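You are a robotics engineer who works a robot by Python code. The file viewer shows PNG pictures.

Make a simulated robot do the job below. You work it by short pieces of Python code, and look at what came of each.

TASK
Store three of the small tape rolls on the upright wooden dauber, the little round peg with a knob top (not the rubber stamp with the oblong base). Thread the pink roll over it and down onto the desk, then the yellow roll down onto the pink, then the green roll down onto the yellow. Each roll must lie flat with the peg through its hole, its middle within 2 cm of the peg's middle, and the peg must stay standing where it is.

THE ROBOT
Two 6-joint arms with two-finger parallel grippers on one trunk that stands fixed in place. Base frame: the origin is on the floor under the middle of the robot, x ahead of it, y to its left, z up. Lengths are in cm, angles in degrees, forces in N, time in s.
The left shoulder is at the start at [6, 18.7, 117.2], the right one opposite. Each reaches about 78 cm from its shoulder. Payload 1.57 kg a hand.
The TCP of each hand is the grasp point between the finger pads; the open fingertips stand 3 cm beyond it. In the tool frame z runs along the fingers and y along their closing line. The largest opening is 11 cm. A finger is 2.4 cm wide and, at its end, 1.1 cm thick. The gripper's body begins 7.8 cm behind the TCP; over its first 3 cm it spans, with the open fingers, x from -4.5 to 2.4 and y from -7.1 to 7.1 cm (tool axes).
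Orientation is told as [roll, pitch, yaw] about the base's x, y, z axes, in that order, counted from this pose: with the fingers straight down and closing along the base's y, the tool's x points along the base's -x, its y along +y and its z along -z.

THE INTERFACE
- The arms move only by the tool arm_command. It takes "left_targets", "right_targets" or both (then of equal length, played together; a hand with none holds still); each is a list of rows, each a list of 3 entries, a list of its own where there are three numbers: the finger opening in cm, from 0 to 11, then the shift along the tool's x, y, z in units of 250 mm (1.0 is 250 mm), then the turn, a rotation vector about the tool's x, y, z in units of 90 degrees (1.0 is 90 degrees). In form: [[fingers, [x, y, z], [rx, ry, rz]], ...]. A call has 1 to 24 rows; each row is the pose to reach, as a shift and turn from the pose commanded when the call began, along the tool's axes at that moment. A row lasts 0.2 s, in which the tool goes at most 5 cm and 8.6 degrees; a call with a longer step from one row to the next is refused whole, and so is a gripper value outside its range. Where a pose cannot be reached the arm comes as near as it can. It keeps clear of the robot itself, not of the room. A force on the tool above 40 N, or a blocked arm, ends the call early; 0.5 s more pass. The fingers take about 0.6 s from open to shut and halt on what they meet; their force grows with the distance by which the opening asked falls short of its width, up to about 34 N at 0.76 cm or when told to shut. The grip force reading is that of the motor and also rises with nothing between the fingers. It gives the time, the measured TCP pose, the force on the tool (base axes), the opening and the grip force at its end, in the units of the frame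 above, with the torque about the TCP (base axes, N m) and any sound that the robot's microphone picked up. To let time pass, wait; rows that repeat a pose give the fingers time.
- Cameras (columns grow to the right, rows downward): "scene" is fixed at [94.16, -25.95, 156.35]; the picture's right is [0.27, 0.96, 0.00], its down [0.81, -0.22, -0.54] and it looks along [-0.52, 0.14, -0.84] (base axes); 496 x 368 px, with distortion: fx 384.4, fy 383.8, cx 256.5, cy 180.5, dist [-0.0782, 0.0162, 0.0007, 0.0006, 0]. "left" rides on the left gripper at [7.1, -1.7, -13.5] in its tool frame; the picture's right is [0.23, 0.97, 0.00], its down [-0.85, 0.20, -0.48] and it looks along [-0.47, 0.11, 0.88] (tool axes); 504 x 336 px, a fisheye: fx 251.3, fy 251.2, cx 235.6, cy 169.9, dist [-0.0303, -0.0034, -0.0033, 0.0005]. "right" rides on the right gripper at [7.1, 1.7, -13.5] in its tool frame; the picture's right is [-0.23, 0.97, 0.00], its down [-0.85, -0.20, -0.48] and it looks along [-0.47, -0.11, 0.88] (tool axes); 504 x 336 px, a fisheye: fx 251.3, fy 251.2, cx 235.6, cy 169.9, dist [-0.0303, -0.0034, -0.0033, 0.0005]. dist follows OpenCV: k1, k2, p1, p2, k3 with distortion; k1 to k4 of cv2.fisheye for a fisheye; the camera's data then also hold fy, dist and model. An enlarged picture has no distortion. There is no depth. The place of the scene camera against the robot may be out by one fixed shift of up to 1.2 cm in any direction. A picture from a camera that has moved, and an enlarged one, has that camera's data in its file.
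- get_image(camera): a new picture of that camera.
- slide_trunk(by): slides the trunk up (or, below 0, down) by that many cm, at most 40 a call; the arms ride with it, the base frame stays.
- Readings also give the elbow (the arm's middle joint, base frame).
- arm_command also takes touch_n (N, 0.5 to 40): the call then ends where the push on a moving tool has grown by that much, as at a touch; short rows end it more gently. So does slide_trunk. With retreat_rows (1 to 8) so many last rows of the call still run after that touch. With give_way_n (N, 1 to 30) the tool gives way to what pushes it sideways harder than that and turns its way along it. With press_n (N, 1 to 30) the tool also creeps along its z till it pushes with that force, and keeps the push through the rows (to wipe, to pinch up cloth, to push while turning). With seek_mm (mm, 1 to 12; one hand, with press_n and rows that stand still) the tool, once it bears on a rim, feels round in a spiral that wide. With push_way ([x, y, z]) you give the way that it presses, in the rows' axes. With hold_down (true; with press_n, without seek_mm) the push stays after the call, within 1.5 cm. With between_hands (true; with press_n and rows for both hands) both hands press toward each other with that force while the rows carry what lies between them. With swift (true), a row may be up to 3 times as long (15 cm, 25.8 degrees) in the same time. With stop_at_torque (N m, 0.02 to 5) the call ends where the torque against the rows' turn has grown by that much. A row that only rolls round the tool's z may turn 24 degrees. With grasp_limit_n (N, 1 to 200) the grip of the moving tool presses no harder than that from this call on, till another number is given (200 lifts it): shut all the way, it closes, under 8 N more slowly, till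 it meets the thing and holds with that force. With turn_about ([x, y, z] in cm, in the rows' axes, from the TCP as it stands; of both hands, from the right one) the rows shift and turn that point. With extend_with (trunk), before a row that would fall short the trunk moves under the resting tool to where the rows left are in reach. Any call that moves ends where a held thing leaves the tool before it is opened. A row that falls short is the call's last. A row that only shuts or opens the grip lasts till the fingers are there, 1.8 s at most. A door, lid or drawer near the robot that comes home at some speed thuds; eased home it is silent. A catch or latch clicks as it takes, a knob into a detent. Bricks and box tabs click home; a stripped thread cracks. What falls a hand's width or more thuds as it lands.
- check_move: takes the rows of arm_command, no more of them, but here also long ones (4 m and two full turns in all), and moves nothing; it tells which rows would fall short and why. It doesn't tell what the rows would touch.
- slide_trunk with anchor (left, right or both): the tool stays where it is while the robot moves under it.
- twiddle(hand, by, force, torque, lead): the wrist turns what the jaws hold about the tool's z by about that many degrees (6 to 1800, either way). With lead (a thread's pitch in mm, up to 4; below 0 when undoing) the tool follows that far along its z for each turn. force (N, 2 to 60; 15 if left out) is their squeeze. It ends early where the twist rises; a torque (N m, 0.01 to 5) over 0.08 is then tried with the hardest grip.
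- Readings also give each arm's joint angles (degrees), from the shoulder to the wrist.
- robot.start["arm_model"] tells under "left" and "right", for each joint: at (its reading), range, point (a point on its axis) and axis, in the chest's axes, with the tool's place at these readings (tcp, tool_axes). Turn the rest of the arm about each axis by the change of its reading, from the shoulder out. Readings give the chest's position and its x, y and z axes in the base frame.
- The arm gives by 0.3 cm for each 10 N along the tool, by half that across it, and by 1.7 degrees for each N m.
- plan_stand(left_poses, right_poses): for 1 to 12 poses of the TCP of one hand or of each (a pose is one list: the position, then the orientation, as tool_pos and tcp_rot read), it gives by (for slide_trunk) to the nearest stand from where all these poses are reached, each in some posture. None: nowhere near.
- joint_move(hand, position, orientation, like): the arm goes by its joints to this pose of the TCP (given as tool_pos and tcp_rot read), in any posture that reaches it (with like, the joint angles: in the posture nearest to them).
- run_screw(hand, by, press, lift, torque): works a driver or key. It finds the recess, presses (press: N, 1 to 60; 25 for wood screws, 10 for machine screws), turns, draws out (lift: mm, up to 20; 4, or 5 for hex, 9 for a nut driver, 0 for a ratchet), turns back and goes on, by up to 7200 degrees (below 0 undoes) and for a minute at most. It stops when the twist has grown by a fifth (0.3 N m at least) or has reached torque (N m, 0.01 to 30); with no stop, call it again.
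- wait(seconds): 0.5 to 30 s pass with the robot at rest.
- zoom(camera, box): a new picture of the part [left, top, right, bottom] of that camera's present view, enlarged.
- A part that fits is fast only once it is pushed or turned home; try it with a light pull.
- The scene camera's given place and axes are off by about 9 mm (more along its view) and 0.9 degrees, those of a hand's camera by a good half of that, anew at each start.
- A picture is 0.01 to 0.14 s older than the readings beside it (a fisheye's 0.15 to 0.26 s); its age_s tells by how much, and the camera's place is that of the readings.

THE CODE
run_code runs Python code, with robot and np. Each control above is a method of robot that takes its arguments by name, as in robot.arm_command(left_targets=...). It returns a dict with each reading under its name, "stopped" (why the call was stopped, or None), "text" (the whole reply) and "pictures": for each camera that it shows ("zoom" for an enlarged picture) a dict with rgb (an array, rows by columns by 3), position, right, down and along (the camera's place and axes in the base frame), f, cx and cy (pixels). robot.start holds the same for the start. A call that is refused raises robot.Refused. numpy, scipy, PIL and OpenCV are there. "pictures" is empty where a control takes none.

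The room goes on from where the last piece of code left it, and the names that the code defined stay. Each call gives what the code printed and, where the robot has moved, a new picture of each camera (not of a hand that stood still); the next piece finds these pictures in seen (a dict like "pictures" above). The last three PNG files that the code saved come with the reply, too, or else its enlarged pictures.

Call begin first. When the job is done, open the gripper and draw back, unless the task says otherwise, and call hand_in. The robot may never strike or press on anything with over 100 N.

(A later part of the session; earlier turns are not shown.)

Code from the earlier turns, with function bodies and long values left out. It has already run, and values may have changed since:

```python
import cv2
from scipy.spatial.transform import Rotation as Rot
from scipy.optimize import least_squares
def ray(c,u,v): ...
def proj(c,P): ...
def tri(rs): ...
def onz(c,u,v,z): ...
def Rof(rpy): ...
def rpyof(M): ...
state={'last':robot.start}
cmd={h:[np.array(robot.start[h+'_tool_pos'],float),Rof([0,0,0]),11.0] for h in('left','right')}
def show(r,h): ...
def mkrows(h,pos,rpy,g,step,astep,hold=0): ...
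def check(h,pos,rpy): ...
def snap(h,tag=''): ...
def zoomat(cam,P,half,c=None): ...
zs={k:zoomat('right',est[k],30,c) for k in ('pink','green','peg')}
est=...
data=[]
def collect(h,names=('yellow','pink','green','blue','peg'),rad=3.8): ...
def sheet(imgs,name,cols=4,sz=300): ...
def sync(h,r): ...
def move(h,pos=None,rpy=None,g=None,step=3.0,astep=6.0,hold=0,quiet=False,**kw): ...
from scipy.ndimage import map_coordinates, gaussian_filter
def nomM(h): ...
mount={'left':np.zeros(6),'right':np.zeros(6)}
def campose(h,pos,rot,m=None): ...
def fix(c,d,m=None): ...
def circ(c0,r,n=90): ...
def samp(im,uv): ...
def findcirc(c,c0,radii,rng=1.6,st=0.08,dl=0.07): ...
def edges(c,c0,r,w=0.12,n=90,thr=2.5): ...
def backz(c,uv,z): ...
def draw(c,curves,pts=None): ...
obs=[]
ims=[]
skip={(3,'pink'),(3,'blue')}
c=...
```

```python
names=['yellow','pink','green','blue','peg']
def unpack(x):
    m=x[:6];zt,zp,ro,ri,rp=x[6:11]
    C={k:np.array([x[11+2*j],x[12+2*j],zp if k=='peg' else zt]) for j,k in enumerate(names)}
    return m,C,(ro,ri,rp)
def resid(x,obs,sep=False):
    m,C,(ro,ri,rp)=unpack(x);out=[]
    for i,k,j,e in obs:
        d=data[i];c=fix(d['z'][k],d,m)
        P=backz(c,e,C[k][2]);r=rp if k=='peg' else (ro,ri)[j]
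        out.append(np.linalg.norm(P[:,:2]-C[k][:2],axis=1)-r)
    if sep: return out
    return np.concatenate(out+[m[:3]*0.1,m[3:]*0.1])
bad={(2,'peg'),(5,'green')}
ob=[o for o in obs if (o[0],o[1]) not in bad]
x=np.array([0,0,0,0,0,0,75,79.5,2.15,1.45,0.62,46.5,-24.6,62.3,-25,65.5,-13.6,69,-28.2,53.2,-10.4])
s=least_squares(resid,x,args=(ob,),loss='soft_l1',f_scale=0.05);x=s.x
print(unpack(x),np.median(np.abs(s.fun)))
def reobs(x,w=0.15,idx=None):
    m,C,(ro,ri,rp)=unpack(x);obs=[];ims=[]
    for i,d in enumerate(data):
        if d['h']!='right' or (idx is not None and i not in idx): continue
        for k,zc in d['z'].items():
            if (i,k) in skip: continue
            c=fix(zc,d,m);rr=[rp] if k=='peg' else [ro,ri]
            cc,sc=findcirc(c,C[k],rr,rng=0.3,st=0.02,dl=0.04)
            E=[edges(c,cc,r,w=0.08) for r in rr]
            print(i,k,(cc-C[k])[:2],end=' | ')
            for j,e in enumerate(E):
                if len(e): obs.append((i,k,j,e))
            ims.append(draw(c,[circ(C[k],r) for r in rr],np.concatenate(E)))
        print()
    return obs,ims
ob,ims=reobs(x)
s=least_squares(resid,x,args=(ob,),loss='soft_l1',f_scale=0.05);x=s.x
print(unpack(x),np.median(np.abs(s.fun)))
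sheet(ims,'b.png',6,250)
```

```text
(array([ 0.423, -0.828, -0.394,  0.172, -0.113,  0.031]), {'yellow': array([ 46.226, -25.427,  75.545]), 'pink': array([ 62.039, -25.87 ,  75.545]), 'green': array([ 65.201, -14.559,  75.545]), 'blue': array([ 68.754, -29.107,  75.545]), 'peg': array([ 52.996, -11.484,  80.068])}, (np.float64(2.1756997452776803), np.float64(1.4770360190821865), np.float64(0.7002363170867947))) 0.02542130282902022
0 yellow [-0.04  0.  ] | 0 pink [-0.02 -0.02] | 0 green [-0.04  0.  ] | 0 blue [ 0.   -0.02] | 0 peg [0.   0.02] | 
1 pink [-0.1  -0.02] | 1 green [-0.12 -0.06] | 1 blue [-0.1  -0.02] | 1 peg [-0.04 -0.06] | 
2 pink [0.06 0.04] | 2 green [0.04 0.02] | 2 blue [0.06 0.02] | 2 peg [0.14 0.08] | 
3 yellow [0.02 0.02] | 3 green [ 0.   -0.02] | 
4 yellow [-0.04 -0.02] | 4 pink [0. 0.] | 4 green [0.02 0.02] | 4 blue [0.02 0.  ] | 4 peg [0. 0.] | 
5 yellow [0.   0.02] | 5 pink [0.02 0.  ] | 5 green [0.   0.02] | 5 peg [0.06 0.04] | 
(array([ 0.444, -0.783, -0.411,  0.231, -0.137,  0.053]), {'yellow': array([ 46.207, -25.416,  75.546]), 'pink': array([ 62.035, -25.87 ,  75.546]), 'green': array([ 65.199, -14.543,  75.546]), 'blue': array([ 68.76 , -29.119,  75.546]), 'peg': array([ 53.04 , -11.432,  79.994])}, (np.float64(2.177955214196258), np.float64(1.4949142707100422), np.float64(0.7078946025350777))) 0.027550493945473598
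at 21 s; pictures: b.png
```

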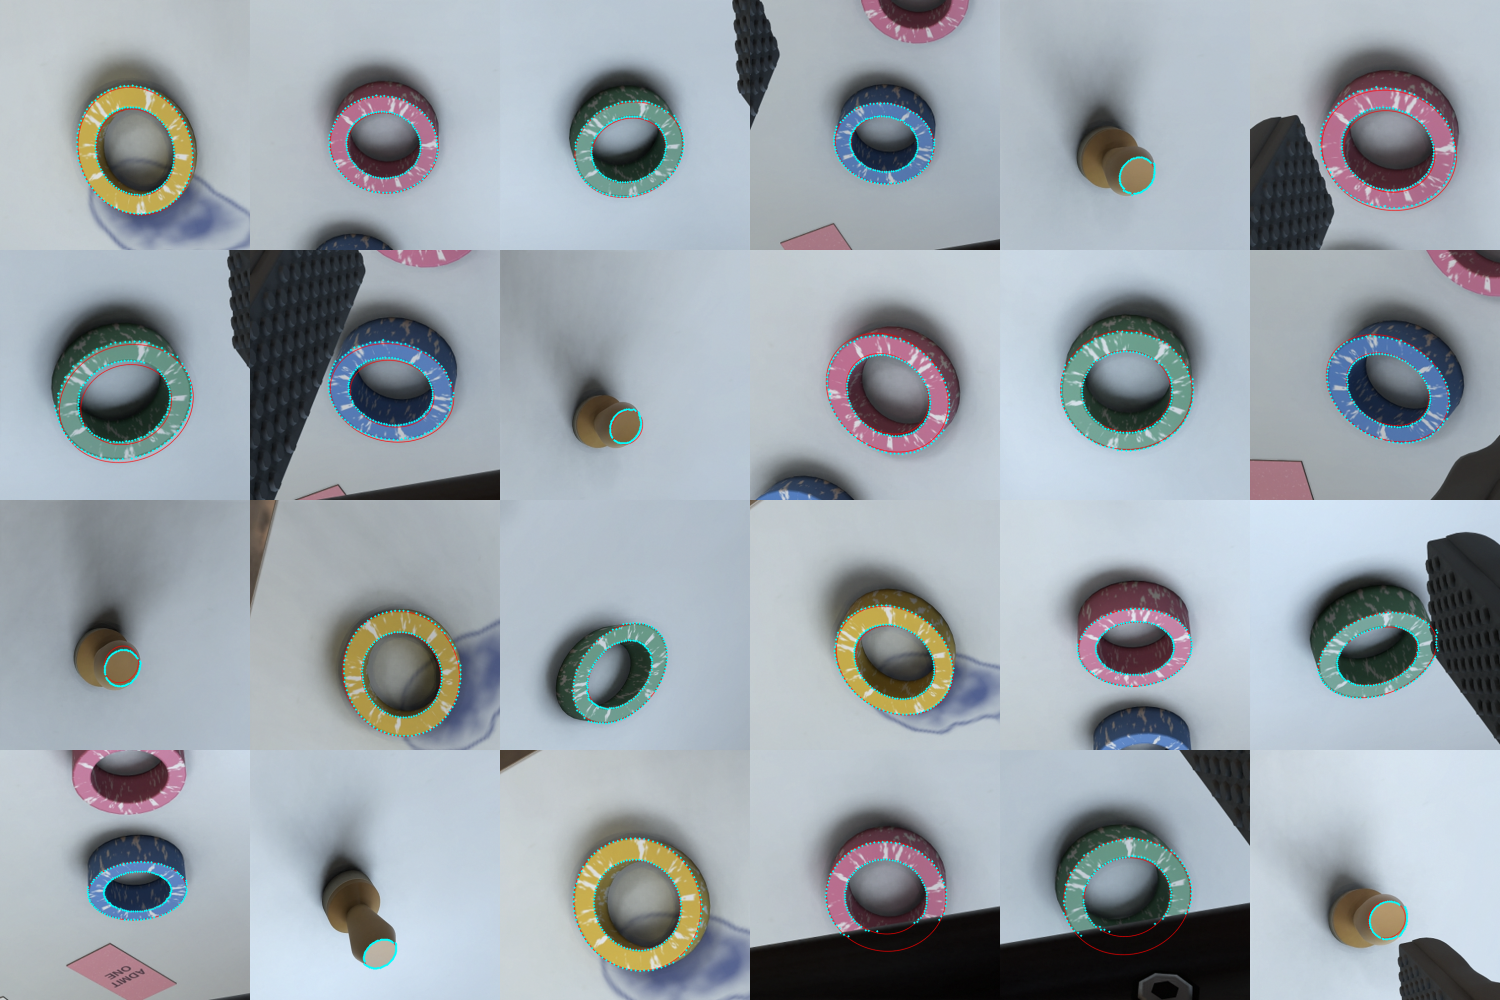

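```python
m,C,(ro,ri,rp)=unpack(x);mount['right']=m.copy()
def big(im,s=2): return cv2.resize(im,None,fx=s,fy=s,interpolation=cv2.INTER_CUBIC)
pg=C['peg']
ims=[]
for i in (0,4,5):
    c=fix(data[i]['z']['peg'],data[i])
    ims.append(draw(c,[circ(pg,rp),circ([pg[0],pg[1],75.0],1.25),circ([pg[0],pg[1],74.0],1.25)]))
for i,k in ((4,'pink'),(1,'green'),(4,'blue')):
    c=fix(data[i]['z'][k],data[i]);p=C[k]
    ims.append(draw(c,[circ(p,ro),circ([p[0],p[1],74.0],ro),circ([p[0],p[1],74.0],ri)]))
sheet(ims,'a.png',3,504)
d=data[-1]
def toolpts(d,P): return d['pos']+np.atleast_2d(P)@Rof(d['rot']).T
ims=[]
for box,sg in (([130,130,210,210],-1),([295,100,375,180],1)):
    zc=robot.zoom(camera='right',box=box)['pictures']['zoom']
    for mm in (np.zeros(6),m):
        c=fix(zc,d,mm)
        ims.append(draw(c,[toolpts(d,[[1.2,sg*5.5,3],[-1.2,sg*5.5,3],[-1.2,sg*5.5,0],[1.2,sg*5.5,0]]),toolpts(d,[[1.2,sg*5.5,3],[-1.2,sg*5.5,3],[-1.2,sg*6.6,3],[1.2,sg*6.6,3]])]))
sheet(ims,'b.png',2,504)
```

```text
at 21 s; pictures: a.png, b.png
```

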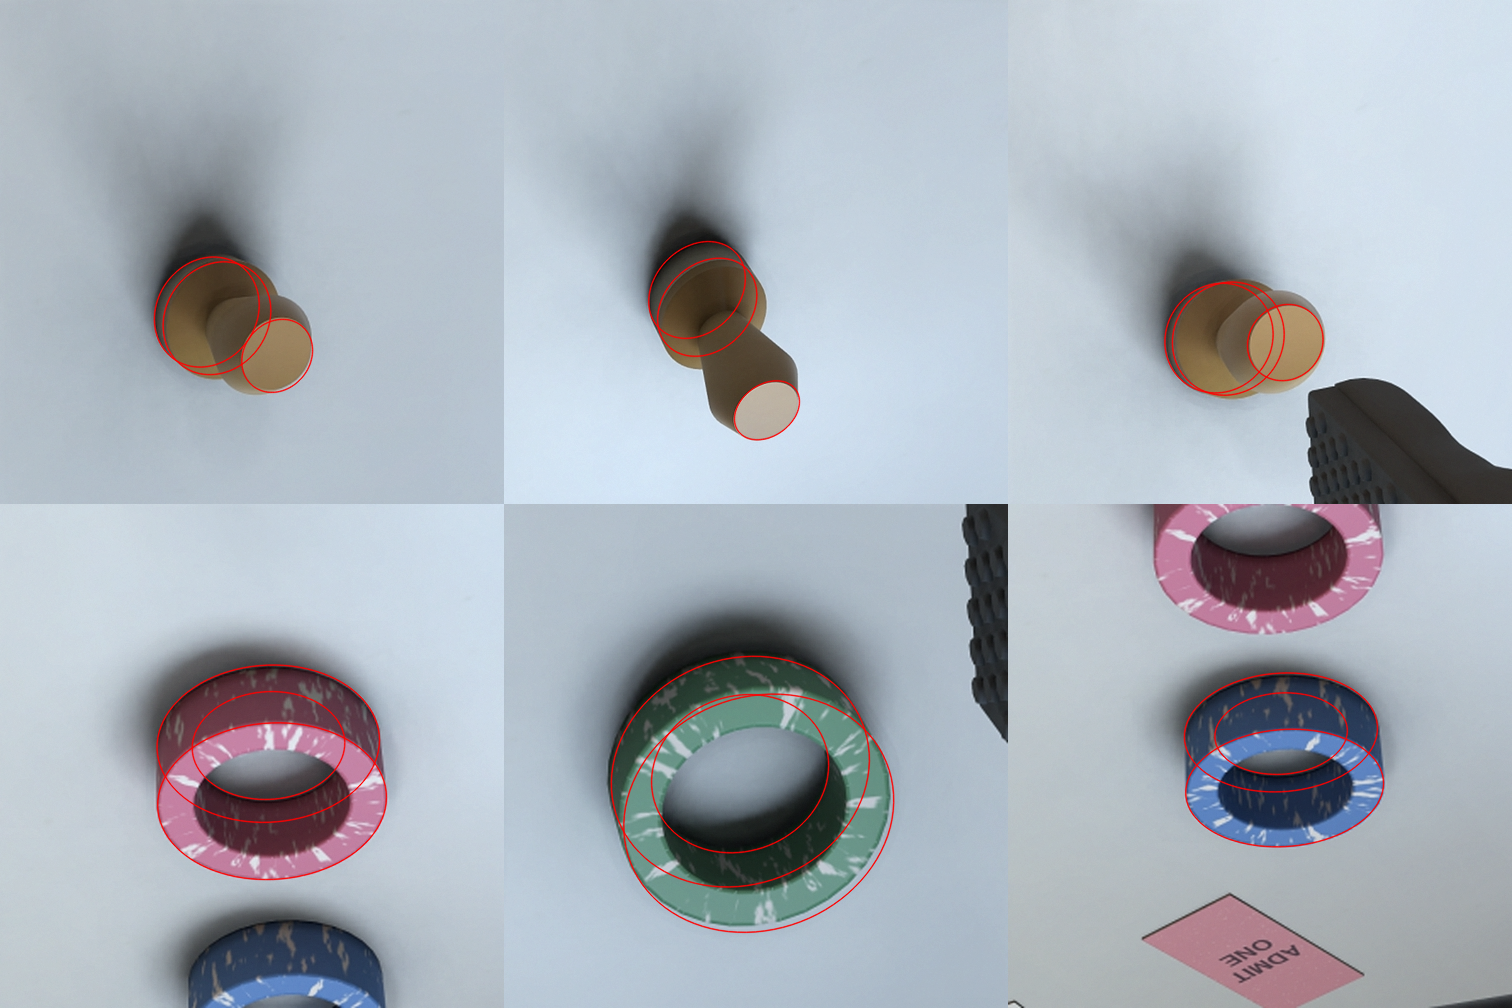

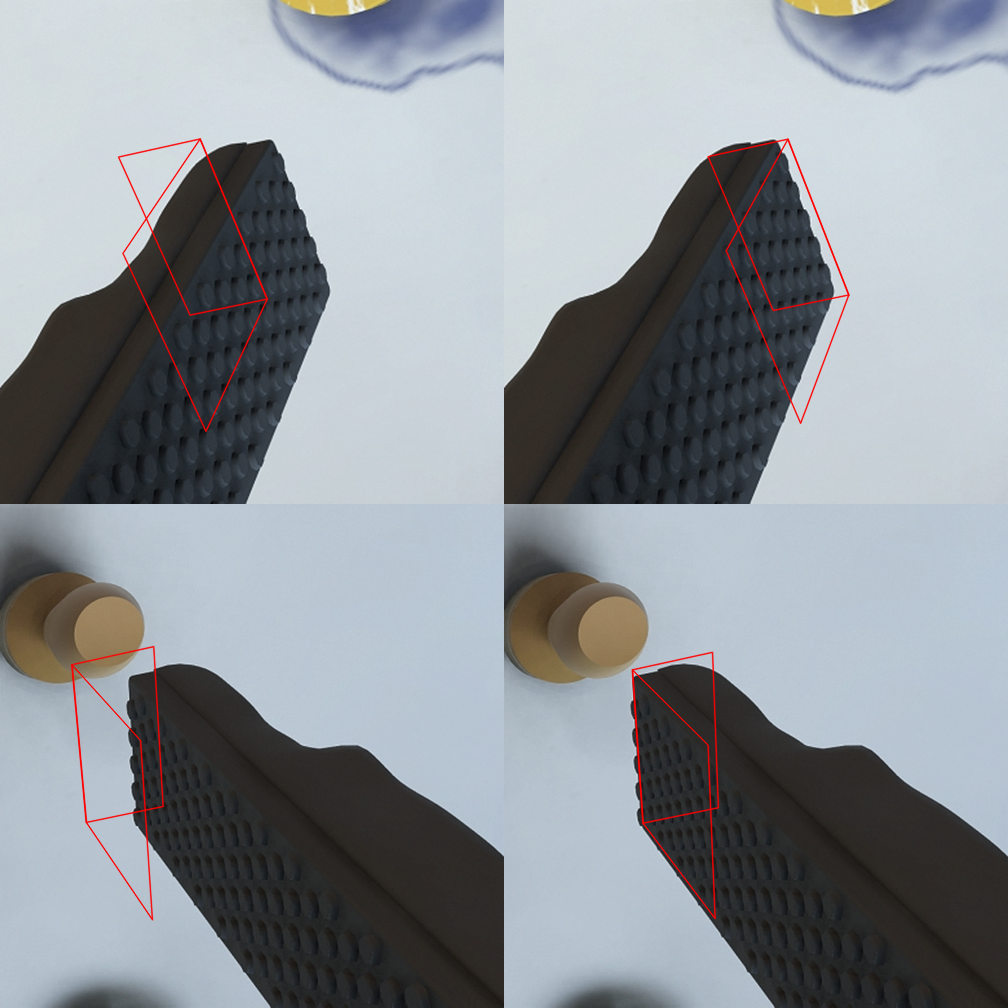

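```python
PITCH=-20;RP=[0,PITCH,0];DX=0.7;ZG=77.5
def settle(h,pos,rpy,tol=0.06,**kw):
    # closed loop on readings
    for _ in range(3):
        r=robot.wait(seconds=0.5)
        p=np.array(r[h+'_tool_pos']);M=Rof(r[h+'_tcp_rot'])
        e=np.array(pos)-p;ev=Rot.from_matrix(M.T@Rof(rpy)).as_rotvec(degrees=True)
        sync(h,r)
        if np.abs(e).max()<tol and np.abs(ev).max()<0.25: break
        move(h,pos,rpy,quiet=True,**kw)
    else:
        r=robot.wait(seconds=0.5);sync(h,r)
    show(r,h);return r
p=C['pink']
print(robot.plan_stand(right_poses=[[float(C[k][0]-DX),float(C[k][1]),zz,0,PITCH,0] for k in('pink','green','yellow','peg') for zz in (77.5,87)])['text'])
move('right',[55,-22,89],RP,g=7.0)
move('right',[p[0]-DX,p[1],82],RP)
settle('right',[p[0]-DX,p[1],82],RP)
for k in names: est[k]=C[k].copy()
est['peg'][2]=77
d=collect('right',('pink','blue','green','yellow'))
ims=[]
for k,zc in d['z'].items():
    c=fix(zc,d);cc,sc=findcirc(c,C[k],[ro,ri],rng=0.4,st=0.02,dl=0.04);print(k,cc,cc-C[k],sc)
    ims.append(draw(c,[circ(C[k],ro),circ(C[k],ri)]))
sheet(ims,'a.png',3,504)
```

```text
by: 0.0
right pos [54.91, -22.07, 88.86] rot [-0.4, -20.0, -0.1] F [0.8, -0.6, 0.4] M [-0.02, 0.03, -0.01] w 6.99 gf 0.0 stopped None
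right pos [61.3, -26.06, 81.94] rot [-0.2, -19.7, 0.0] F [0.0, 0.3, -0.2] M [-0.02, 0.01, 0.01] w 6.99 gf 0.1 stopped None
right pos [61.33, -25.91, 82.05] rot [0.1, -19.9, -0.2] F [-0.3, 0.3, 0.0] M [0.01, 0.0, 0.03] w 6.99 gf 0.1 stopped None
6 [ 61.33 -25.91  82.05] [  0.1 -19.9  -0.2] ['pink', 'blue', 'green']
pink [ 62.235 -25.93   75.546] [ 0.2  -0.06  0.  ] 7.3216095
blue [ 68.96  -29.179  75.546] [ 0.2  -0.06  0.  ] 7.3086867
green [ 65.359 -14.543  75.546] [0.16 0.   0.  ] 6.908114
at 26 s; pictures: scene, right, a.png
```

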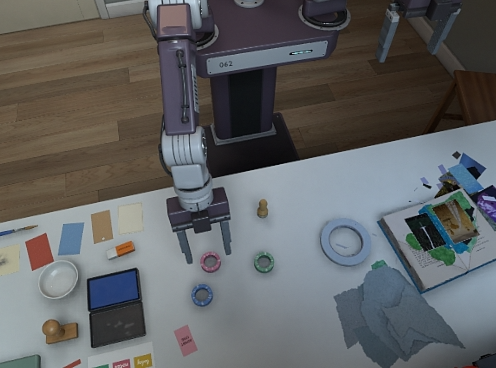

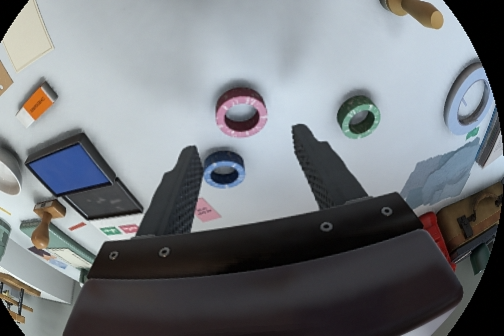

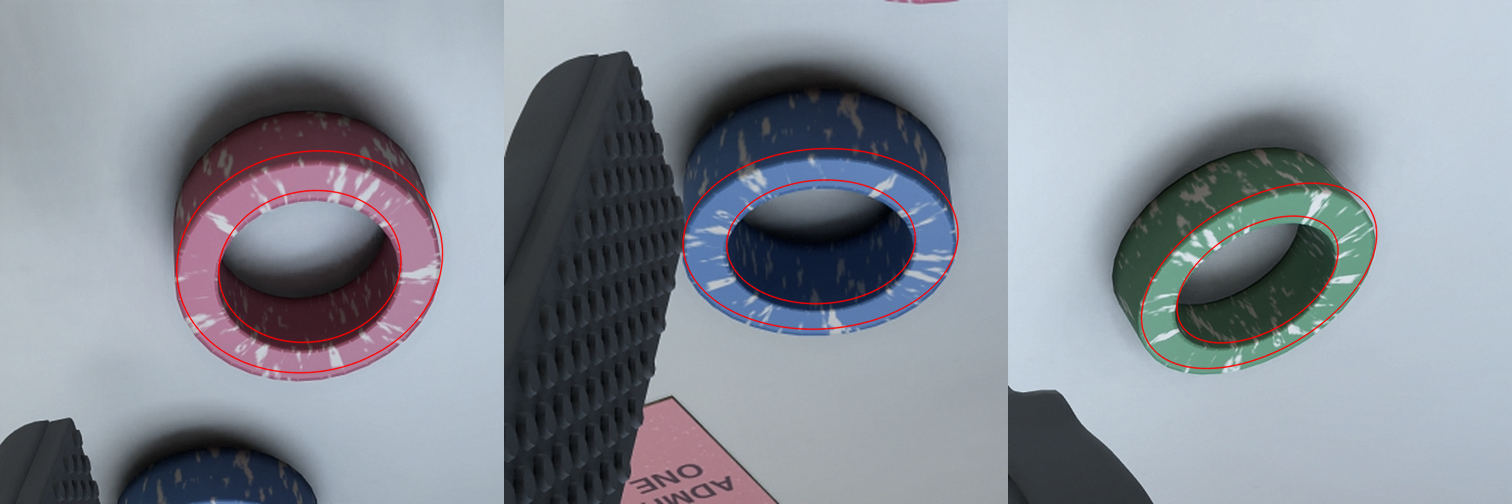

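```python
ob,ims=reobs(x)
s=least_squares(resid,x,args=(ob,),loss='soft_l1',f_scale=0.05);x=s.x
print(unpack(x),np.median(np.abs(s.fun)))
m,C,(ro,ri,rp)=unpack(x);mount['right']=m.copy()
p=C['pink'];ZD=p[2]-1.5;print('desk',ZD)
ZG=ZD+3.55
move('right',[p[0]-DX,p[1],ZG+1.0],RP,step=1.5)
move('right',[p[0]-DX,p[1],ZG],RP,step=0.3,touch_n=4)
d=collect('right',('pink',))
c=fix(d['z']['pink'],d);cc,sc=findcirc(c,C['pink'],[ro,ri],rng=0.4,st=0.02,dl=0.04);print(cc,cc-C['pink'],sc)
sz=zoomat('scene',p+[0,0,1],30)
sheet([draw(c,[circ(C['pink'],ro),circ(C['pink'],ri)]),draw(sz,[])],'a.png',2,504)
```

```text
0 yellow [-0.02 -0.02] | 0 pink [-0.02 -0.02] | 0 green [-0.04  0.  ] | 0 blue [ 0.   -0.02] | 0 peg [-0.04  0.  ] | 
1 pink [-0.08 -0.02] | 1 green [-0.12 -0.06] | 1 blue [-0.1  -0.02] | 1 peg [-0.08 -0.06] | 
2 pink [0.06 0.02] | 2 green [0.04 0.02] | 2 blue [0.04 0.02] | 2 peg [0.08 0.06] | 
3 yellow [0.06 0.02] | 3 green [ 0.02 -0.02] | 
4 yellow [-0.04 -0.02] | 4 pink [0. 0.] | 4 green [0.04 0.  ] | 4 blue [0.02 0.  ] | 4 peg [ 0.   -0.02] | 
5 yellow [0.04 0.  ] | 5 pink [ 0.04 -0.02] | 5 green [0.02 0.02] | 5 peg [0.04 0.04] | 
6 pink [ 0.2  -0.06] | 6 blue [ 0.2  -0.06] | 6 green [0.16 0.  ] | 
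(array([ 0.593, -0.642, -0.518,  0.457, -0.388, -0.122]), {'yellow': array([ 46.224, -25.399,  75.637]), 'pink': array([ 62.102, -25.838,  75.637]), 'green': array([ 65.204, -14.462,  75.637]), 'blue': array([ 68.888, -29.103,  75.637]), 'peg': array([ 53.006, -11.35 ,  80.013])}, (np.float64(2.186827363323356), np.float64(1.5028011811993842), np.float64(0.710415926729567))) 0.02655708402192225
desk 74.13731783002305
right pos [61.32, -25.57, 78.57] rot [0.0, -20.2, 0.4] F [-0.4, 0.0, 0.2] M [0.02, -0.02, 0.01] w 6.99 gf 0.0 stopped None
right pos [61.31, -25.77, 77.5] rot [0.0, -20.2, 0.4] F [0.3, 0.5, 0.1] M [0.0, 0.01, 0.0] w 6.99 gf 0.1 stopped None
7 [ 61.31 -25.76  77.52] [  0.  -20.2   0.4] ['pink']
[ 62.082 -25.898  75.637] [-0.02 -0.06  0.  ] 7.205181
at 29 s; pictures: scene, right, a.png
```

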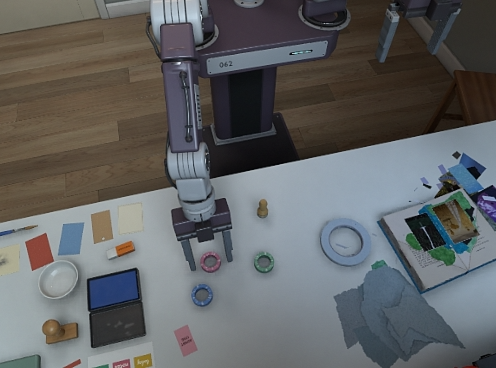

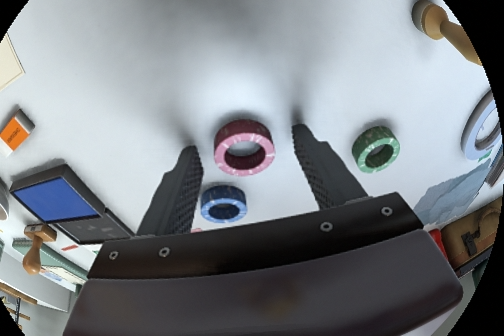

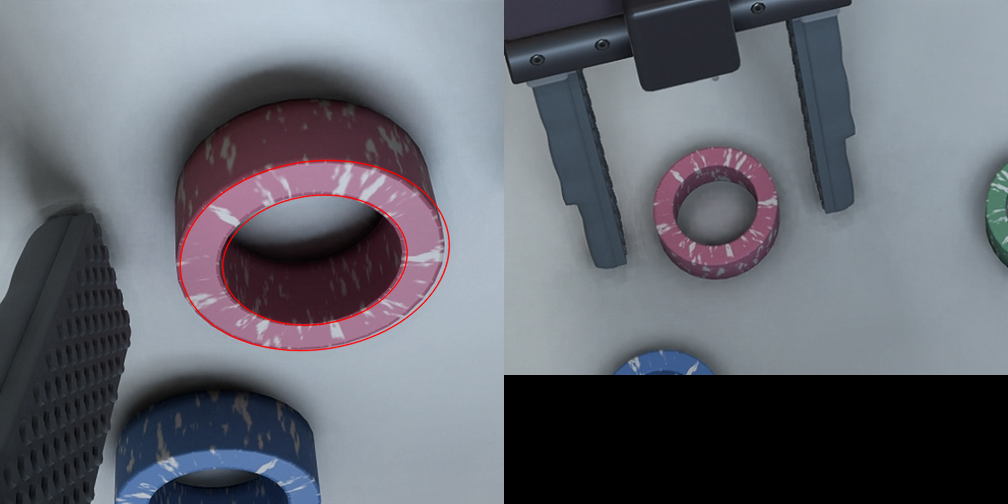

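```python
move('right',cmd['right'][0]+[0,-0.1,0.05],None)
move('right',g=5.0,hold=1)
r=move('right',g=0.0,hold=3,grasp_limit_n=12)
print(r['text'])
d=collect('right',('pink',))
c=fix(d['z']['pink'],d);cc,sc=findcirc(c,C['pink'],[ro,ri],rng=0.4,st=0.02,dl=0.04);print(cc,cc-C['pink'],sc)
inhand=Rof(d['rot']).T@(cc-d['pos']);print('in tool',inhand); Mgrasp=Rof(d['rot'])
sz=zoomat('scene',p+[0,0,1],30)
sheet([draw(c,[circ(cc,ro),circ(cc,ri)]),draw(sz,[])],'a.png',2,504)
```

```text
right pos [61.34, -25.74, 77.7] rot [0.0, -20.2, 0.4] F [0.0, -0.1, -0.4] M [-0.01, 0.0, -0.01] w 6.99 gf 0.2 stopped None
right pos [61.33, -25.73, 77.7] rot [0.0, -20.2, 0.4] F [-0.1, 0.4, 0.0] M [-0.03, 0.0, -0.04] w 4.99 gf 0.1 stopped None
right pos [61.37, -25.76, 77.71] rot [0.1, -20.0, 0.2] F [-0.5, 1.0, 0.4] M [0.03, 0.02, 0.03] w 4.23 gf 10.0 stopped None
clock: 31.8
left_tool_pos: [39.89, 22.07, 107.75]
left_tcp_rot: [0.0, 0.0, 0.0]
left_ft_force: [0.4, -0.3, -0.4]
left_mean force: [-0.23, 0.07, 0.04]
left_moment: [-0.05, 0.02, 0.01]
left_gripper_width: 11.01
left_grip_force: 0.0
left_joint angles: [5.6, 10.5, 0.0, 84.0, 0.0, 85.4, -5.6]
left_elbow: [14.43, 19.78, 130.73]
right_tool_pos: [61.37, -25.76, 77.71]
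right_tcp_rot: [0.1, -20.0, 0.2]
right_ft_force: [-0.5, 1.0, 0.4]
right_mean force: [0.04, 0.05, -0.01]
right_moment: [0.03, 0.02, 0.03]
right_gripper_width: 4.23
right_grip_force: 10.0
right_joint angles: [8.6, 59.8, 0.0, 71.6, 6.5, 28.9, -14.1]
right_elbow: [32.14, -22.7, 114.43]
right joints allow a turn about the tool's z of: [180.0, -160.0]
trunk travel left (down, up): [-56.0, 43.0]
chest position: [0.2, -0.02, 103.24]
chest axes: [[1.0, 0.0, -0.0016], [0.0, 1.0, 0.0001], [0.0016, -0.0001, 1.0]]
8 [ 61.38 -25.76  77.71] [  0.1 -20.    0.2] ['pink']
[ 62.182 -25.758  75.637] [0.08 0.08 0.  ] 7.101448
in tool [-0.044 -0.004  2.222]
at 32 s; pictures: scene, right, a.png
```

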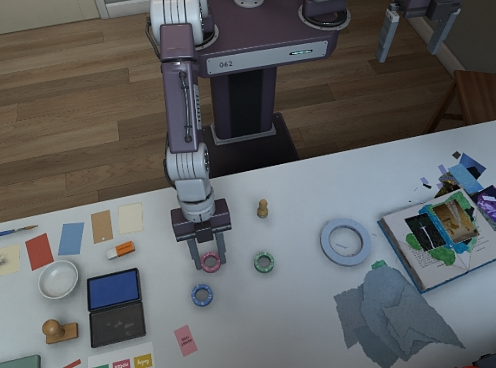

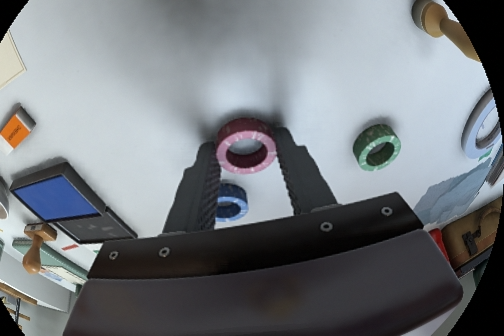

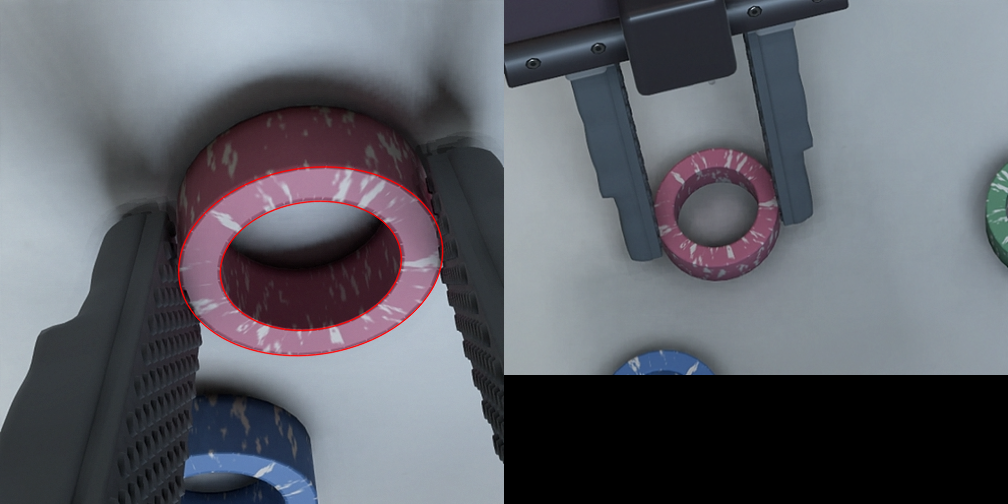

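```python
gz=d['z']['pink'];gd=d
off=cc-d['pos'];print('off',off)
move('right',cmd['right'][0]+[0,0,1.5],None,step=0.75,quiet=True)
move('right',[cmd['right'][0][0],cmd['right'][0][1],86.5],None,step=2)
pg=C['peg']
move('right',[pg[0]-off[0],pg[1]-off[1],86.5],RP,step=2)
move('right',[pg[0]-off[0],pg[1]-off[1],85.5],RP,step=1)
def look(h='right',box=(195,30,305,140)):
    r=robot.wait(seconds=0.5)
    d={'h':h,'pos':np.array(r[h+'_tool_pos']),'rot':np.array(r[h+'_tcp_rot']),'z':{}}
    show(r,h);return d
def ringtop(d): return d['pos']+Rof(d['rot'])@inhand
d=look()
zc=robot.zoom(camera='right',box=[180,40,320,180])['pictures']['zoom'];c=fix(zc,d)
rt=ringtop(d);print('ring',rt)
cp,sc=findcirc(c,pg,[rp],rng=0.4,st=0.02,dl=0.04);print('peg',cp,cp-pg,sc)
cr,sc=findcirc(c,rt,[ro,ri],rng=0.4,st=0.02,dl=0.04);print('ring',cr,cr-rt,sc)
sz=zoomat('scene',pg+[0,0,-1],30)
sheet([draw(c,[circ(rt,ro),circ(rt,ri),circ(pg,rp),circ([pg[0],pg[1],ZD],1.25),circ([pg[0],pg[1],ZD+1.3],1.25)]),draw(sz,[])],'a.png',2,700)
```

```text
off [ 0.802  0.002 -2.073]
STOPPED stopped in row 4 (right hand): the held thing left the tool; the commanded pose is now the measured one
right pos [61.28, -25.88, 86.52] rot [0.1, -20.0, 0.2] F [0.6, 0.4, 0.0] M [0.0, 0.02, 0.03] w 3.02 gf 0.0 stopped stopped in row 4 (right hand): the held thing left the tool; the commanded pose is now the measured one
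right pos [52.26, -11.18, 86.35] rot [-0.3, -20.3, 0.2] F [-1.0, -0.6, 0.2] M [0.01, -0.02, -0.01] w 0.0 gf 26.5 stopped None
right pos [52.2, -11.35, 85.38] rot [-0.3, -20.1, 0.4] F [0.5, -0.6, -0.3] M [0.0, 0.01, 0.01] w 0.0 gf 26.2 stopped None
right pos [52.19, -11.36, 85.38] rot [-0.3, -20.1, 0.4] F [-0.4, -0.6, 0.1] M [0.01, -0.01, 0.03] w 0.0 gf 26.9 stopped None
ring [ 52.995 -11.37   83.309]
peg [ 52.966 -11.49   80.013] [-0.04 -0.14  0.  ] 6.6314106
ring [ 53.235 -11.27   83.309] [0.24 0.1  0.  ] 2.0532799
at 39 s; pictures: scene, right, a.png
```

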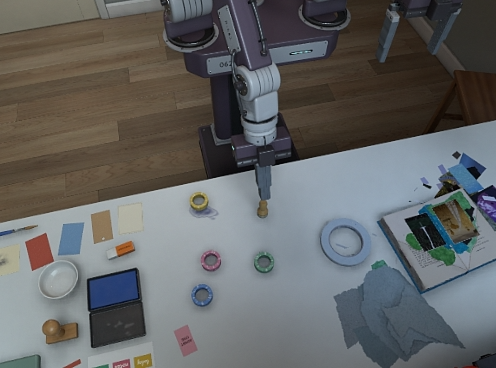

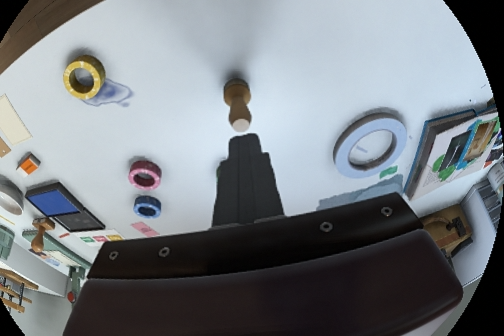

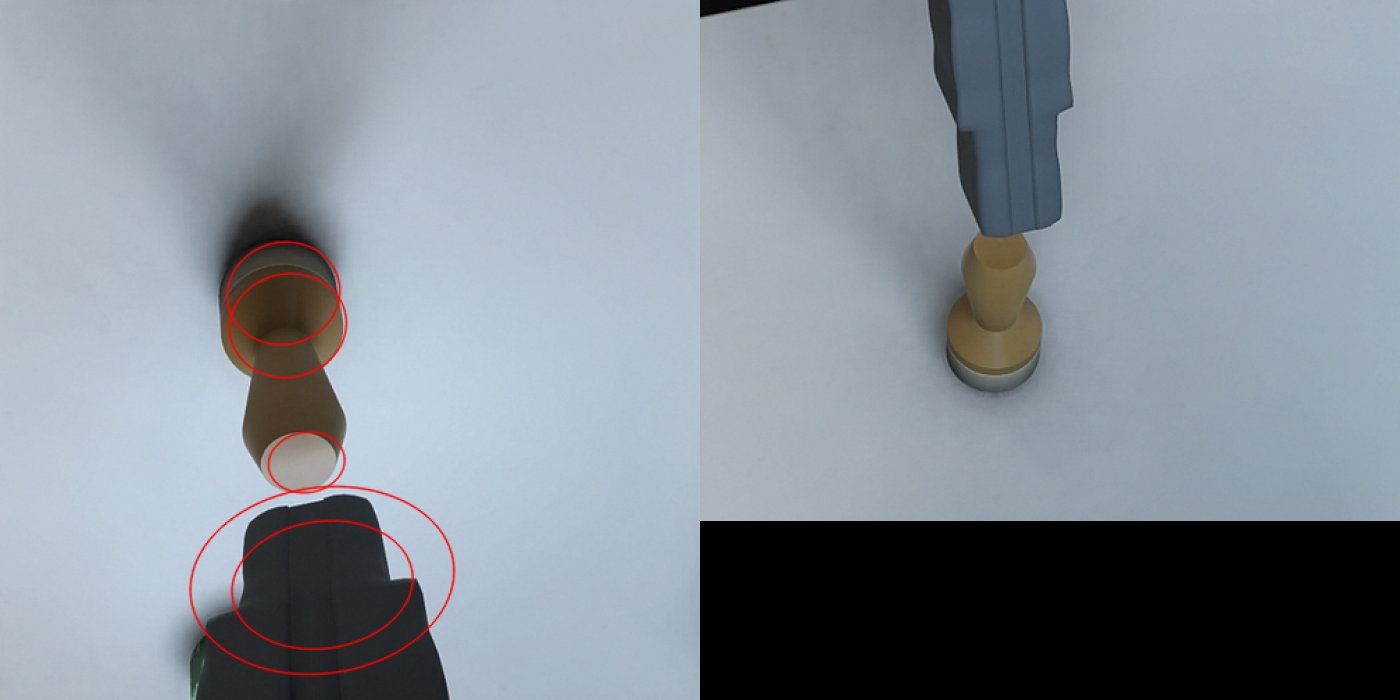

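```python
move('right',cmd['right'][0]+[0,0,2],None,quiet=True)
move('right',[60.5,-25.8,85],[0,-10,0],g=7.0)
print(state['last']['text'])
d=collect('right',('pink','blue','green','yellow'),rad=4.5)
ims=[]
for k,zc in d['z'].items():
    c=fix(zc,d);cc,sc=findcirc(c,C[k],[ro,ri],rng=1.6,st=0.08);cc,sc=findcirc(c,cc,[ro,ri],rng=0.2,st=0.02,dl=0.04);print(k,cc,cc-C[k],sc)
    if k=='pink': pk=cc
    ims.append(draw(c,[circ(cc,ro),circ(cc,ri)]))
sheet(ims,'a.png',3,504)
for pt in (0,-4,-6,-8,-10):
    print(pt);check('right',[pk[0]-0.3,pk[1],77.3],[0,pt,0])
```

```text
right pos [60.53, -25.78, 84.94] rot [-0.2, -10.0, 0.1] F [-0.4, -0.2, 0.6] M [0.01, 0.02, 0.01] w 7.03 gf 0.0 stopped None
clock: 41.1
left_tool_pos: [39.76, 22.11, 107.69]
left_tcp_rot: [0.0, 0.0, 0.0]
left_ft_force: [0.5, -1.2, -0.3]
left_moment: [0.01, 0.04, -0.01]
left_gripper_width: 11.01
left_grip_force: 0.0
left_joint angles: [5.6, 10.5, 0.0, 84.1, 0.0, 85.4, -5.6]
left_elbow: [14.34, 19.63, 130.37]
right_tool_pos: [60.53, -25.78, 84.94]
right_tcp_rot: [-0.2, -10.0, 0.1]
right_ft_force: [-0.4, -0.2, 0.6]
right_moment: [0.01, 0.02, 0.01]
right_gripper_width: 7.03
right_grip_force: 0.0
right_joint angles: [7.8, 58.2, 0.0, 54.1, 1.4, 57.6, -8.7]
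right_elbow: [31.89, -22.38, 115.46]
right joints allow a turn about the tool's z of: [180.0, -160.0]
trunk travel left (down, up): [-56.0, 43.0]
chest position: [0.19, 0.09, 103.22]
chest axes: [[1.0, 0.0, -0.0014], [0.0, 1.0, -0.0001], [0.0014, 0.0001, 1.0]]
9 [ 60.57 -25.77  84.92] [ -0.3 -10.    0.1] ['pink', 'blue', 'green']
pink [ 61.862 -25.758  75.637] [-0.24  0.08  0.  ] 7.233769
blue [ 68.928 -29.143  75.637] [ 0.04 -0.04  0.  ] 7.065203
green [ 65.244 -14.542  75.637] [ 0.04 -0.08  0.  ] 6.736223
0
right hand would fall short: row 1 (row 1: the arm is stretched; short by 2.4 cm and 3.0 degrees; no clear posture reaches the last pose from here; it does with the tool turned by [0.0, -15.0, 0.0] degrees about the base axes; with extend_with the robot looks for a place from which the rows are in reach)
-4
every row is in reach
-6
every row is in reach
-8
every row is in reach
-10
every row is in reach
at 42 s; pictures: scene, right, a.png
```

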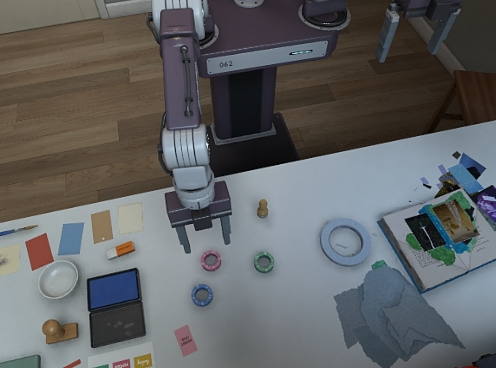

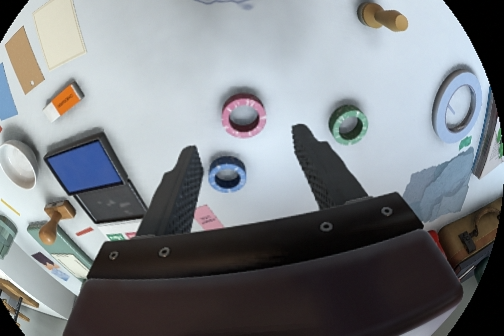

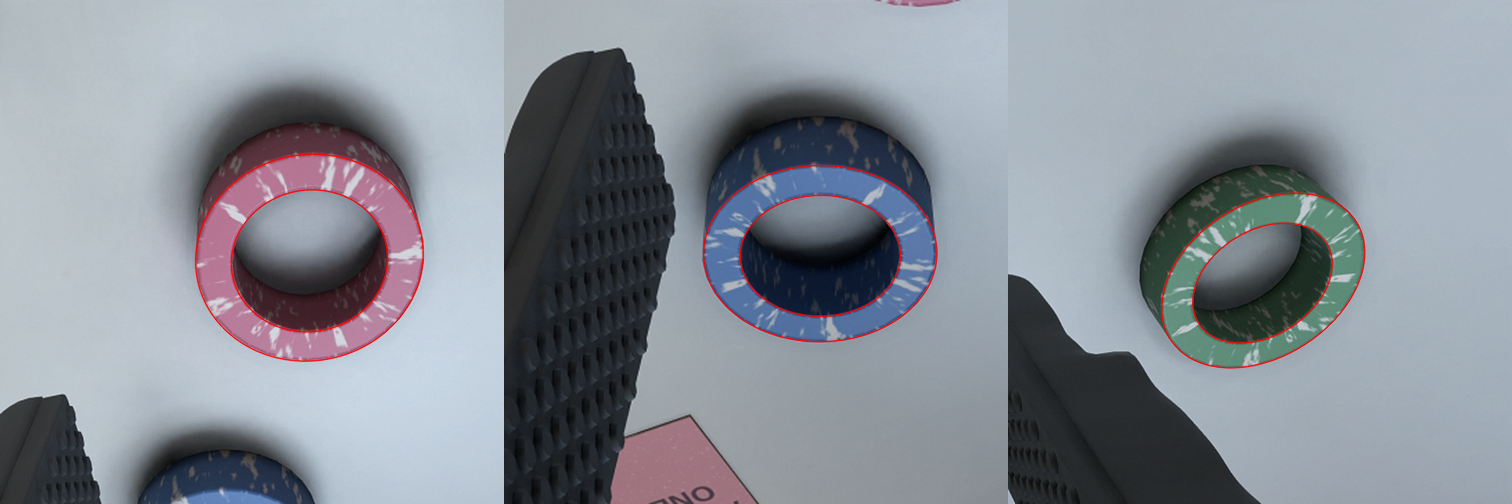

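```python
C['pink']=pk.copy();est['pink']=pk.copy()
RP=[0,-6,0];DX=0.25
move('right',[pk[0]-DX,pk[1],80],RP,step=2)
move('right',[pk[0]-DX,pk[1],78],RP,step=1)
r=move('right',[pk[0]-DX,pk[1],76.9],RP,step=0.08,touch_n=2.5)
d=collect('right',('pink',))
c=fix(d['z']['pink'],d);cc,sc=findcirc(c,C['pink'],[ro,ri],rng=0.4,st=0.02,dl=0.04);print(cc,cc-C['pink'],sc)
show(robot.wait(seconds=0.5),'right')
sz=zoomat('scene',pk+[0,0,1],30)
sheet([draw(c,[circ(cc,ro),circ(cc,ri)]),draw(sz,[])],'a.png',2,504)
```

```text
right pos [61.64, -25.66, 79.84] rot [0.1, -6.2, 0.1] F [-0.7, -0.6, 0.1] M [0.01, -0.01, 0.01] w 7.03 gf 0.1 stopped None
right pos [61.51, -25.76, 77.78] rot [0.1, -6.2, 0.2] F [-0.3, 0.0, 0.4] M [0.01, 0.0, -0.02] w 7.03 gf 0.1 stopped None
STOPPED stopped in row 13 (right hand): the force on the tool changed by as much as was asked; the commanded pose now lies on the row's line, as far along as the tool got
right pos [61.57, -25.67, 77.27] rot [0.0, -6.1, 0.2] F [-0.4, -0.4, -0.2] M [0.01, -0.02, -0.01] w 7.03 gf 0.5 stopped stopped in row 13 (right hand): the force on the tool changed by as much as was asked; the commanded pose now lies on the row's line, as far along as the tool got
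10 [ 61.6  -25.72  77.13] [ 0.1 -6.2  0.2] ['pink']
[ 61.782 -25.658  75.637] [-0.08  0.1   0.  ] 7.269629
right pos [61.61, -25.73, 77.13] rot [0.1, -6.2, 0.2] F [0.1, 0.5, -0.2] M [0.03, 0.0, 0.0] w 7.03 gf 0.1 stopped None
at 48 s; pictures: scene, right, a.png
```

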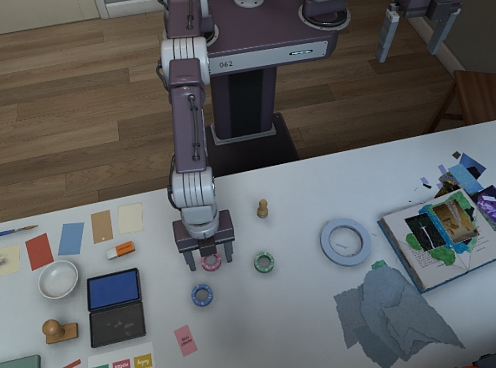

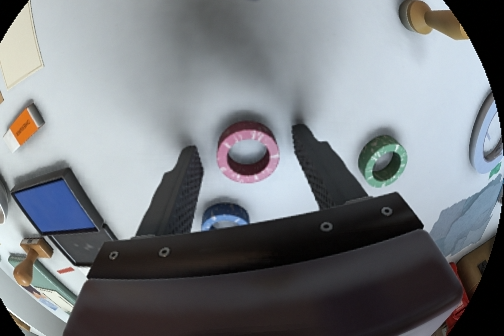

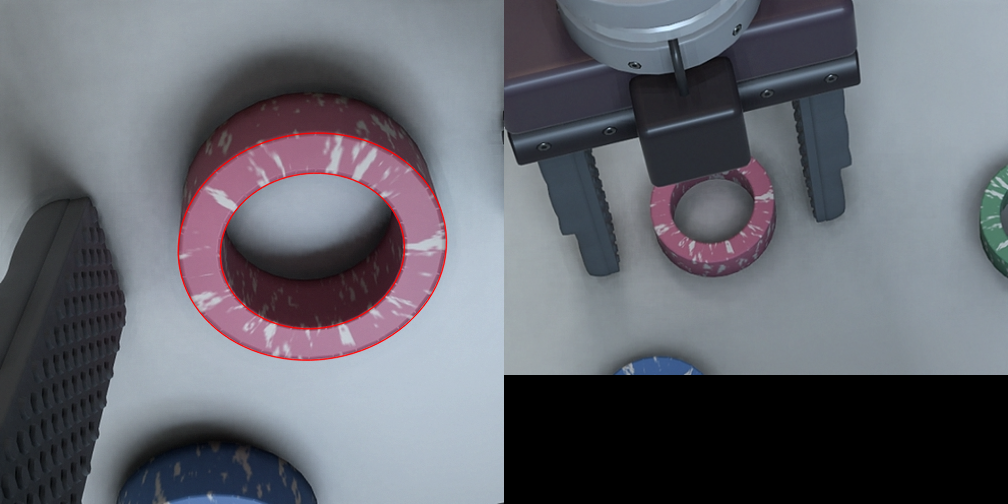

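```python
sync('right',robot.wait(seconds=0.5))
move('right',cmd['right'][0]+[0,0,0.06],None,g=5.0,hold=1)
r=move('right',g=0.0,hold=3,grasp_limit_n=15)
def ringfit(tag=None,guess=None):
    # pose of held roll (top centre in tool frame, tilt) from edges in right camera
    d=look()
    zc=robot.zoom(camera='right',box=[200,100,296,196])['pictures']['zoom'];c=fix(zc,d)
    g0=ringtop(d) if guess is None else guess
    cc,sc=findcirc(c,g0,[ro,ri],rng=0.5,st=0.025,dl=0.04)
    print(tag,'ring',cc,'shift',cc-g0,'score',round(sc,2))
    return d,c,cc
d,c,cc=ringfit('closed',C['pink'])
inhand=Rof(d['rot']).T@(cc-d['pos']);print('in tool',inhand)
ims=[draw(c,[circ(cc,ro),circ(cc,ri)])]
move('right',cmd['right'][0]+[0,0,0.6],None,step=0.2)
for i in range(2):
    d,c,cc=ringfit('lifted');rt=ringtop(d)
    ims.append(draw(c,[circ(rt,ro),circ(rt,ri)]))
    if i==0: robot.wait(seconds=3)
sheet(ims,'a.png',3,504)
```

```text
right pos [61.65, -25.67, 77.15] rot [0.0, -6.3, 0.2] F [0.0, -1.3, 0.4] M [0.03, 0.01, -0.03] w 4.96 gf 0.0 stopped None
right pos [61.6, -25.68, 77.15] rot [0.1, -6.1, 0.2] F [-0.6, -0.4, 1.6] M [0.02, 0.0, -0.02] w 4.12 gf 13.7 stopped None
right pos [61.6, -25.67, 77.14] rot [0.1, -6.1, 0.2] F [0.1, -0.2, 0.0] M [0.01, -0.02, 0.02] w 4.12 gf 13.4 stopped None
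closed ring [ 61.737 -25.658  75.637] shift [-0.125  0.1    0.   ] score 6.81
in tool [0.024 0.009 1.509]
right pos [61.58, -25.6, 77.81] rot [0.1, -6.1, 0.2] F [-0.2, 0.1, 0.1] M [0.01, 0.01, -0.03] w 4.12 gf 13.4 stopped None
right pos [61.57, -25.6, 77.78] rot [0.1, -6.1, 0.2] F [-0.9, -0.8, -0.7] M [-0.02, -0.02, -0.02] w 4.12 gf 13.7 stopped None
lifted ring [ 61.707 -25.588  76.277] shift [0. 0. 0.] score 6.82
right pos [61.57, -25.6, 77.78] rot [0.1, -6.1, 0.2] F [-0.1, 0.1, -0.5] M [0.0, -0.01, -0.02] w 4.12 gf 13.6 stopped None
lifted ring [ 61.707 -25.588  76.277] shift [0. 0. 0.] score 6.82
at 57 s; pictures: scene, right, a.png
```

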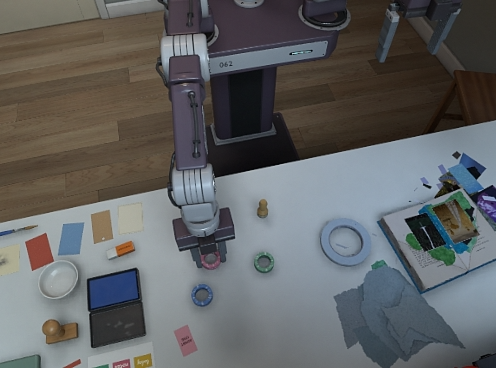

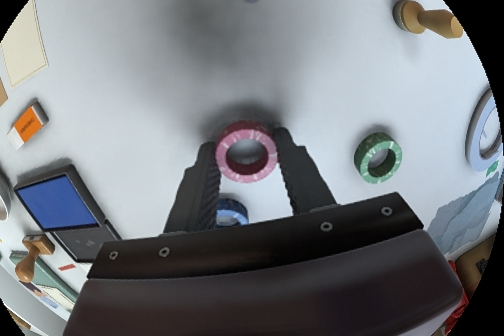

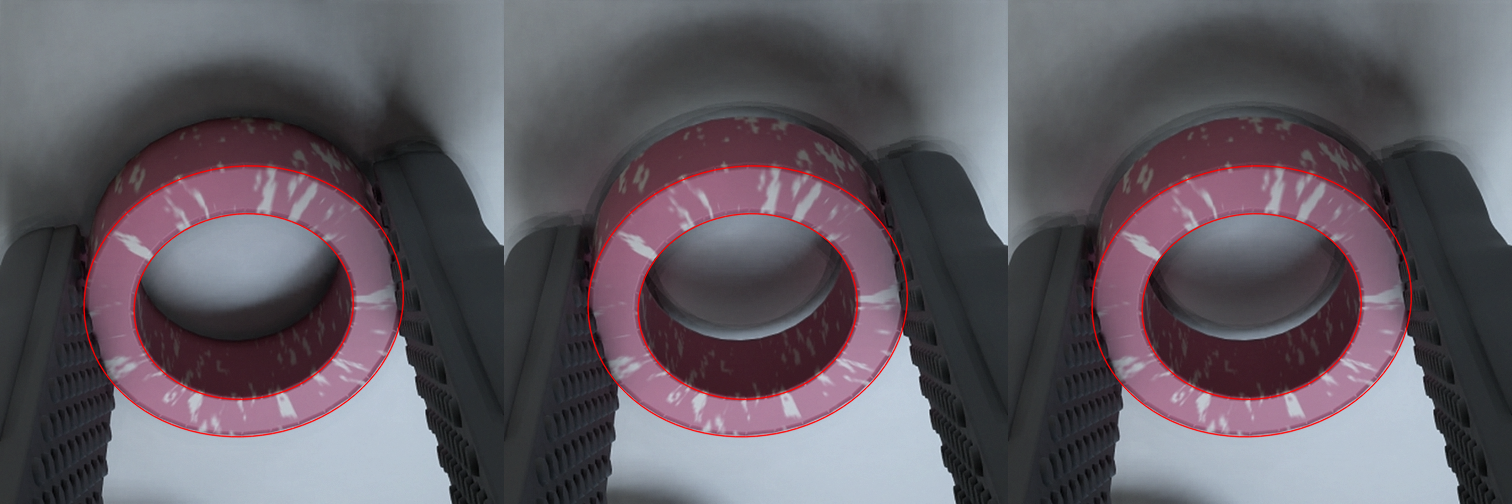

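```python
def lift_checked(zs_):
    for zt in zs_:
        move('right',[cmd['right'][0][0],cmd['right'][0][1],zt],None,step=0.6,quiet=True)
        if not state['ok']: return False
        d,c,cc=ringfit('z%.1f'%zt)
        if np.linalg.norm(cc-ringtop(d))>0.08: print('SHIFTED');return False
    return True
ok=lift_checked([79.5,82,84.5])
print(ok)
if ok:
    pg=C['peg'].copy()
    off=Rof(RP)@inhand
    move('right',[pg[0]-off[0],pg[1]-off[1],84.5],RP,step=1.0)
    d,c,cc=ringfit('over')
    zc=robot.zoom(camera='right',box=[180,50,320,190])['pictures']['zoom'];c=fix(zc,d)
    rt=ringtop(d)
    sz=zoomat('scene',pg+[0,0,-1],30)
    sheet([draw(c,[circ(rt,ro),circ(rt,ri),circ(pg,rp),circ([pg[0],pg[1],74.05],1.25),circ([pg[0],pg[1],75.35],1.25)]),draw(sz,[])],'a.png',2,700)
```

```text
right pos [61.49, -25.69, 79.36] rot [0.1, -6.1, 0.2] F [-0.4, 0.4, 0.1] M [-0.05, 0.01, 0.03] w 4.12 gf 13.8 stopped None
z79.5 ring [ 61.627 -25.678  77.857] shift [0. 0. 0.] score 6.45
right pos [61.57, -25.54, 81.97] rot [0.1, -6.1, 0.2] F [0.0, 0.5, -0.4] M [0.0, -0.01, 0.02] w 4.12 gf 13.9 stopped None
z82.0 ring [ 61.707 -25.528  80.467] shift [0. 0. 0.] score 6.95
right pos [61.7, -25.64, 84.43] rot [0.1, -6.1, 0.2] F [-0.3, 0.4, -0.2] M [0.04, 0.03, -0.02] w 4.12 gf 13.4 stopped None
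z84.5 ring [ 61.837 -25.628  82.927] shift [0. 0. 0.] score 6.87
True
right pos [52.98, -11.29, 84.55] rot [-0.1, -6.0, -0.1] F [0.3, -0.6, 0.0] M [0.0, 0.0, 0.0] w 4.12 gf 13.0 stopped None
right pos [52.98, -11.29, 84.54] rot [-0.1, -6.0, -0.1] F [0.0, 0.8, 0.5] M [0.0, 0.03, 0.03] w 4.12 gf 13.0 stopped None
over ring [ 53.114 -11.284  83.037] shift [0. 0. 0.] score 7.13
at 67 s; pictures: scene, right, a.png
```

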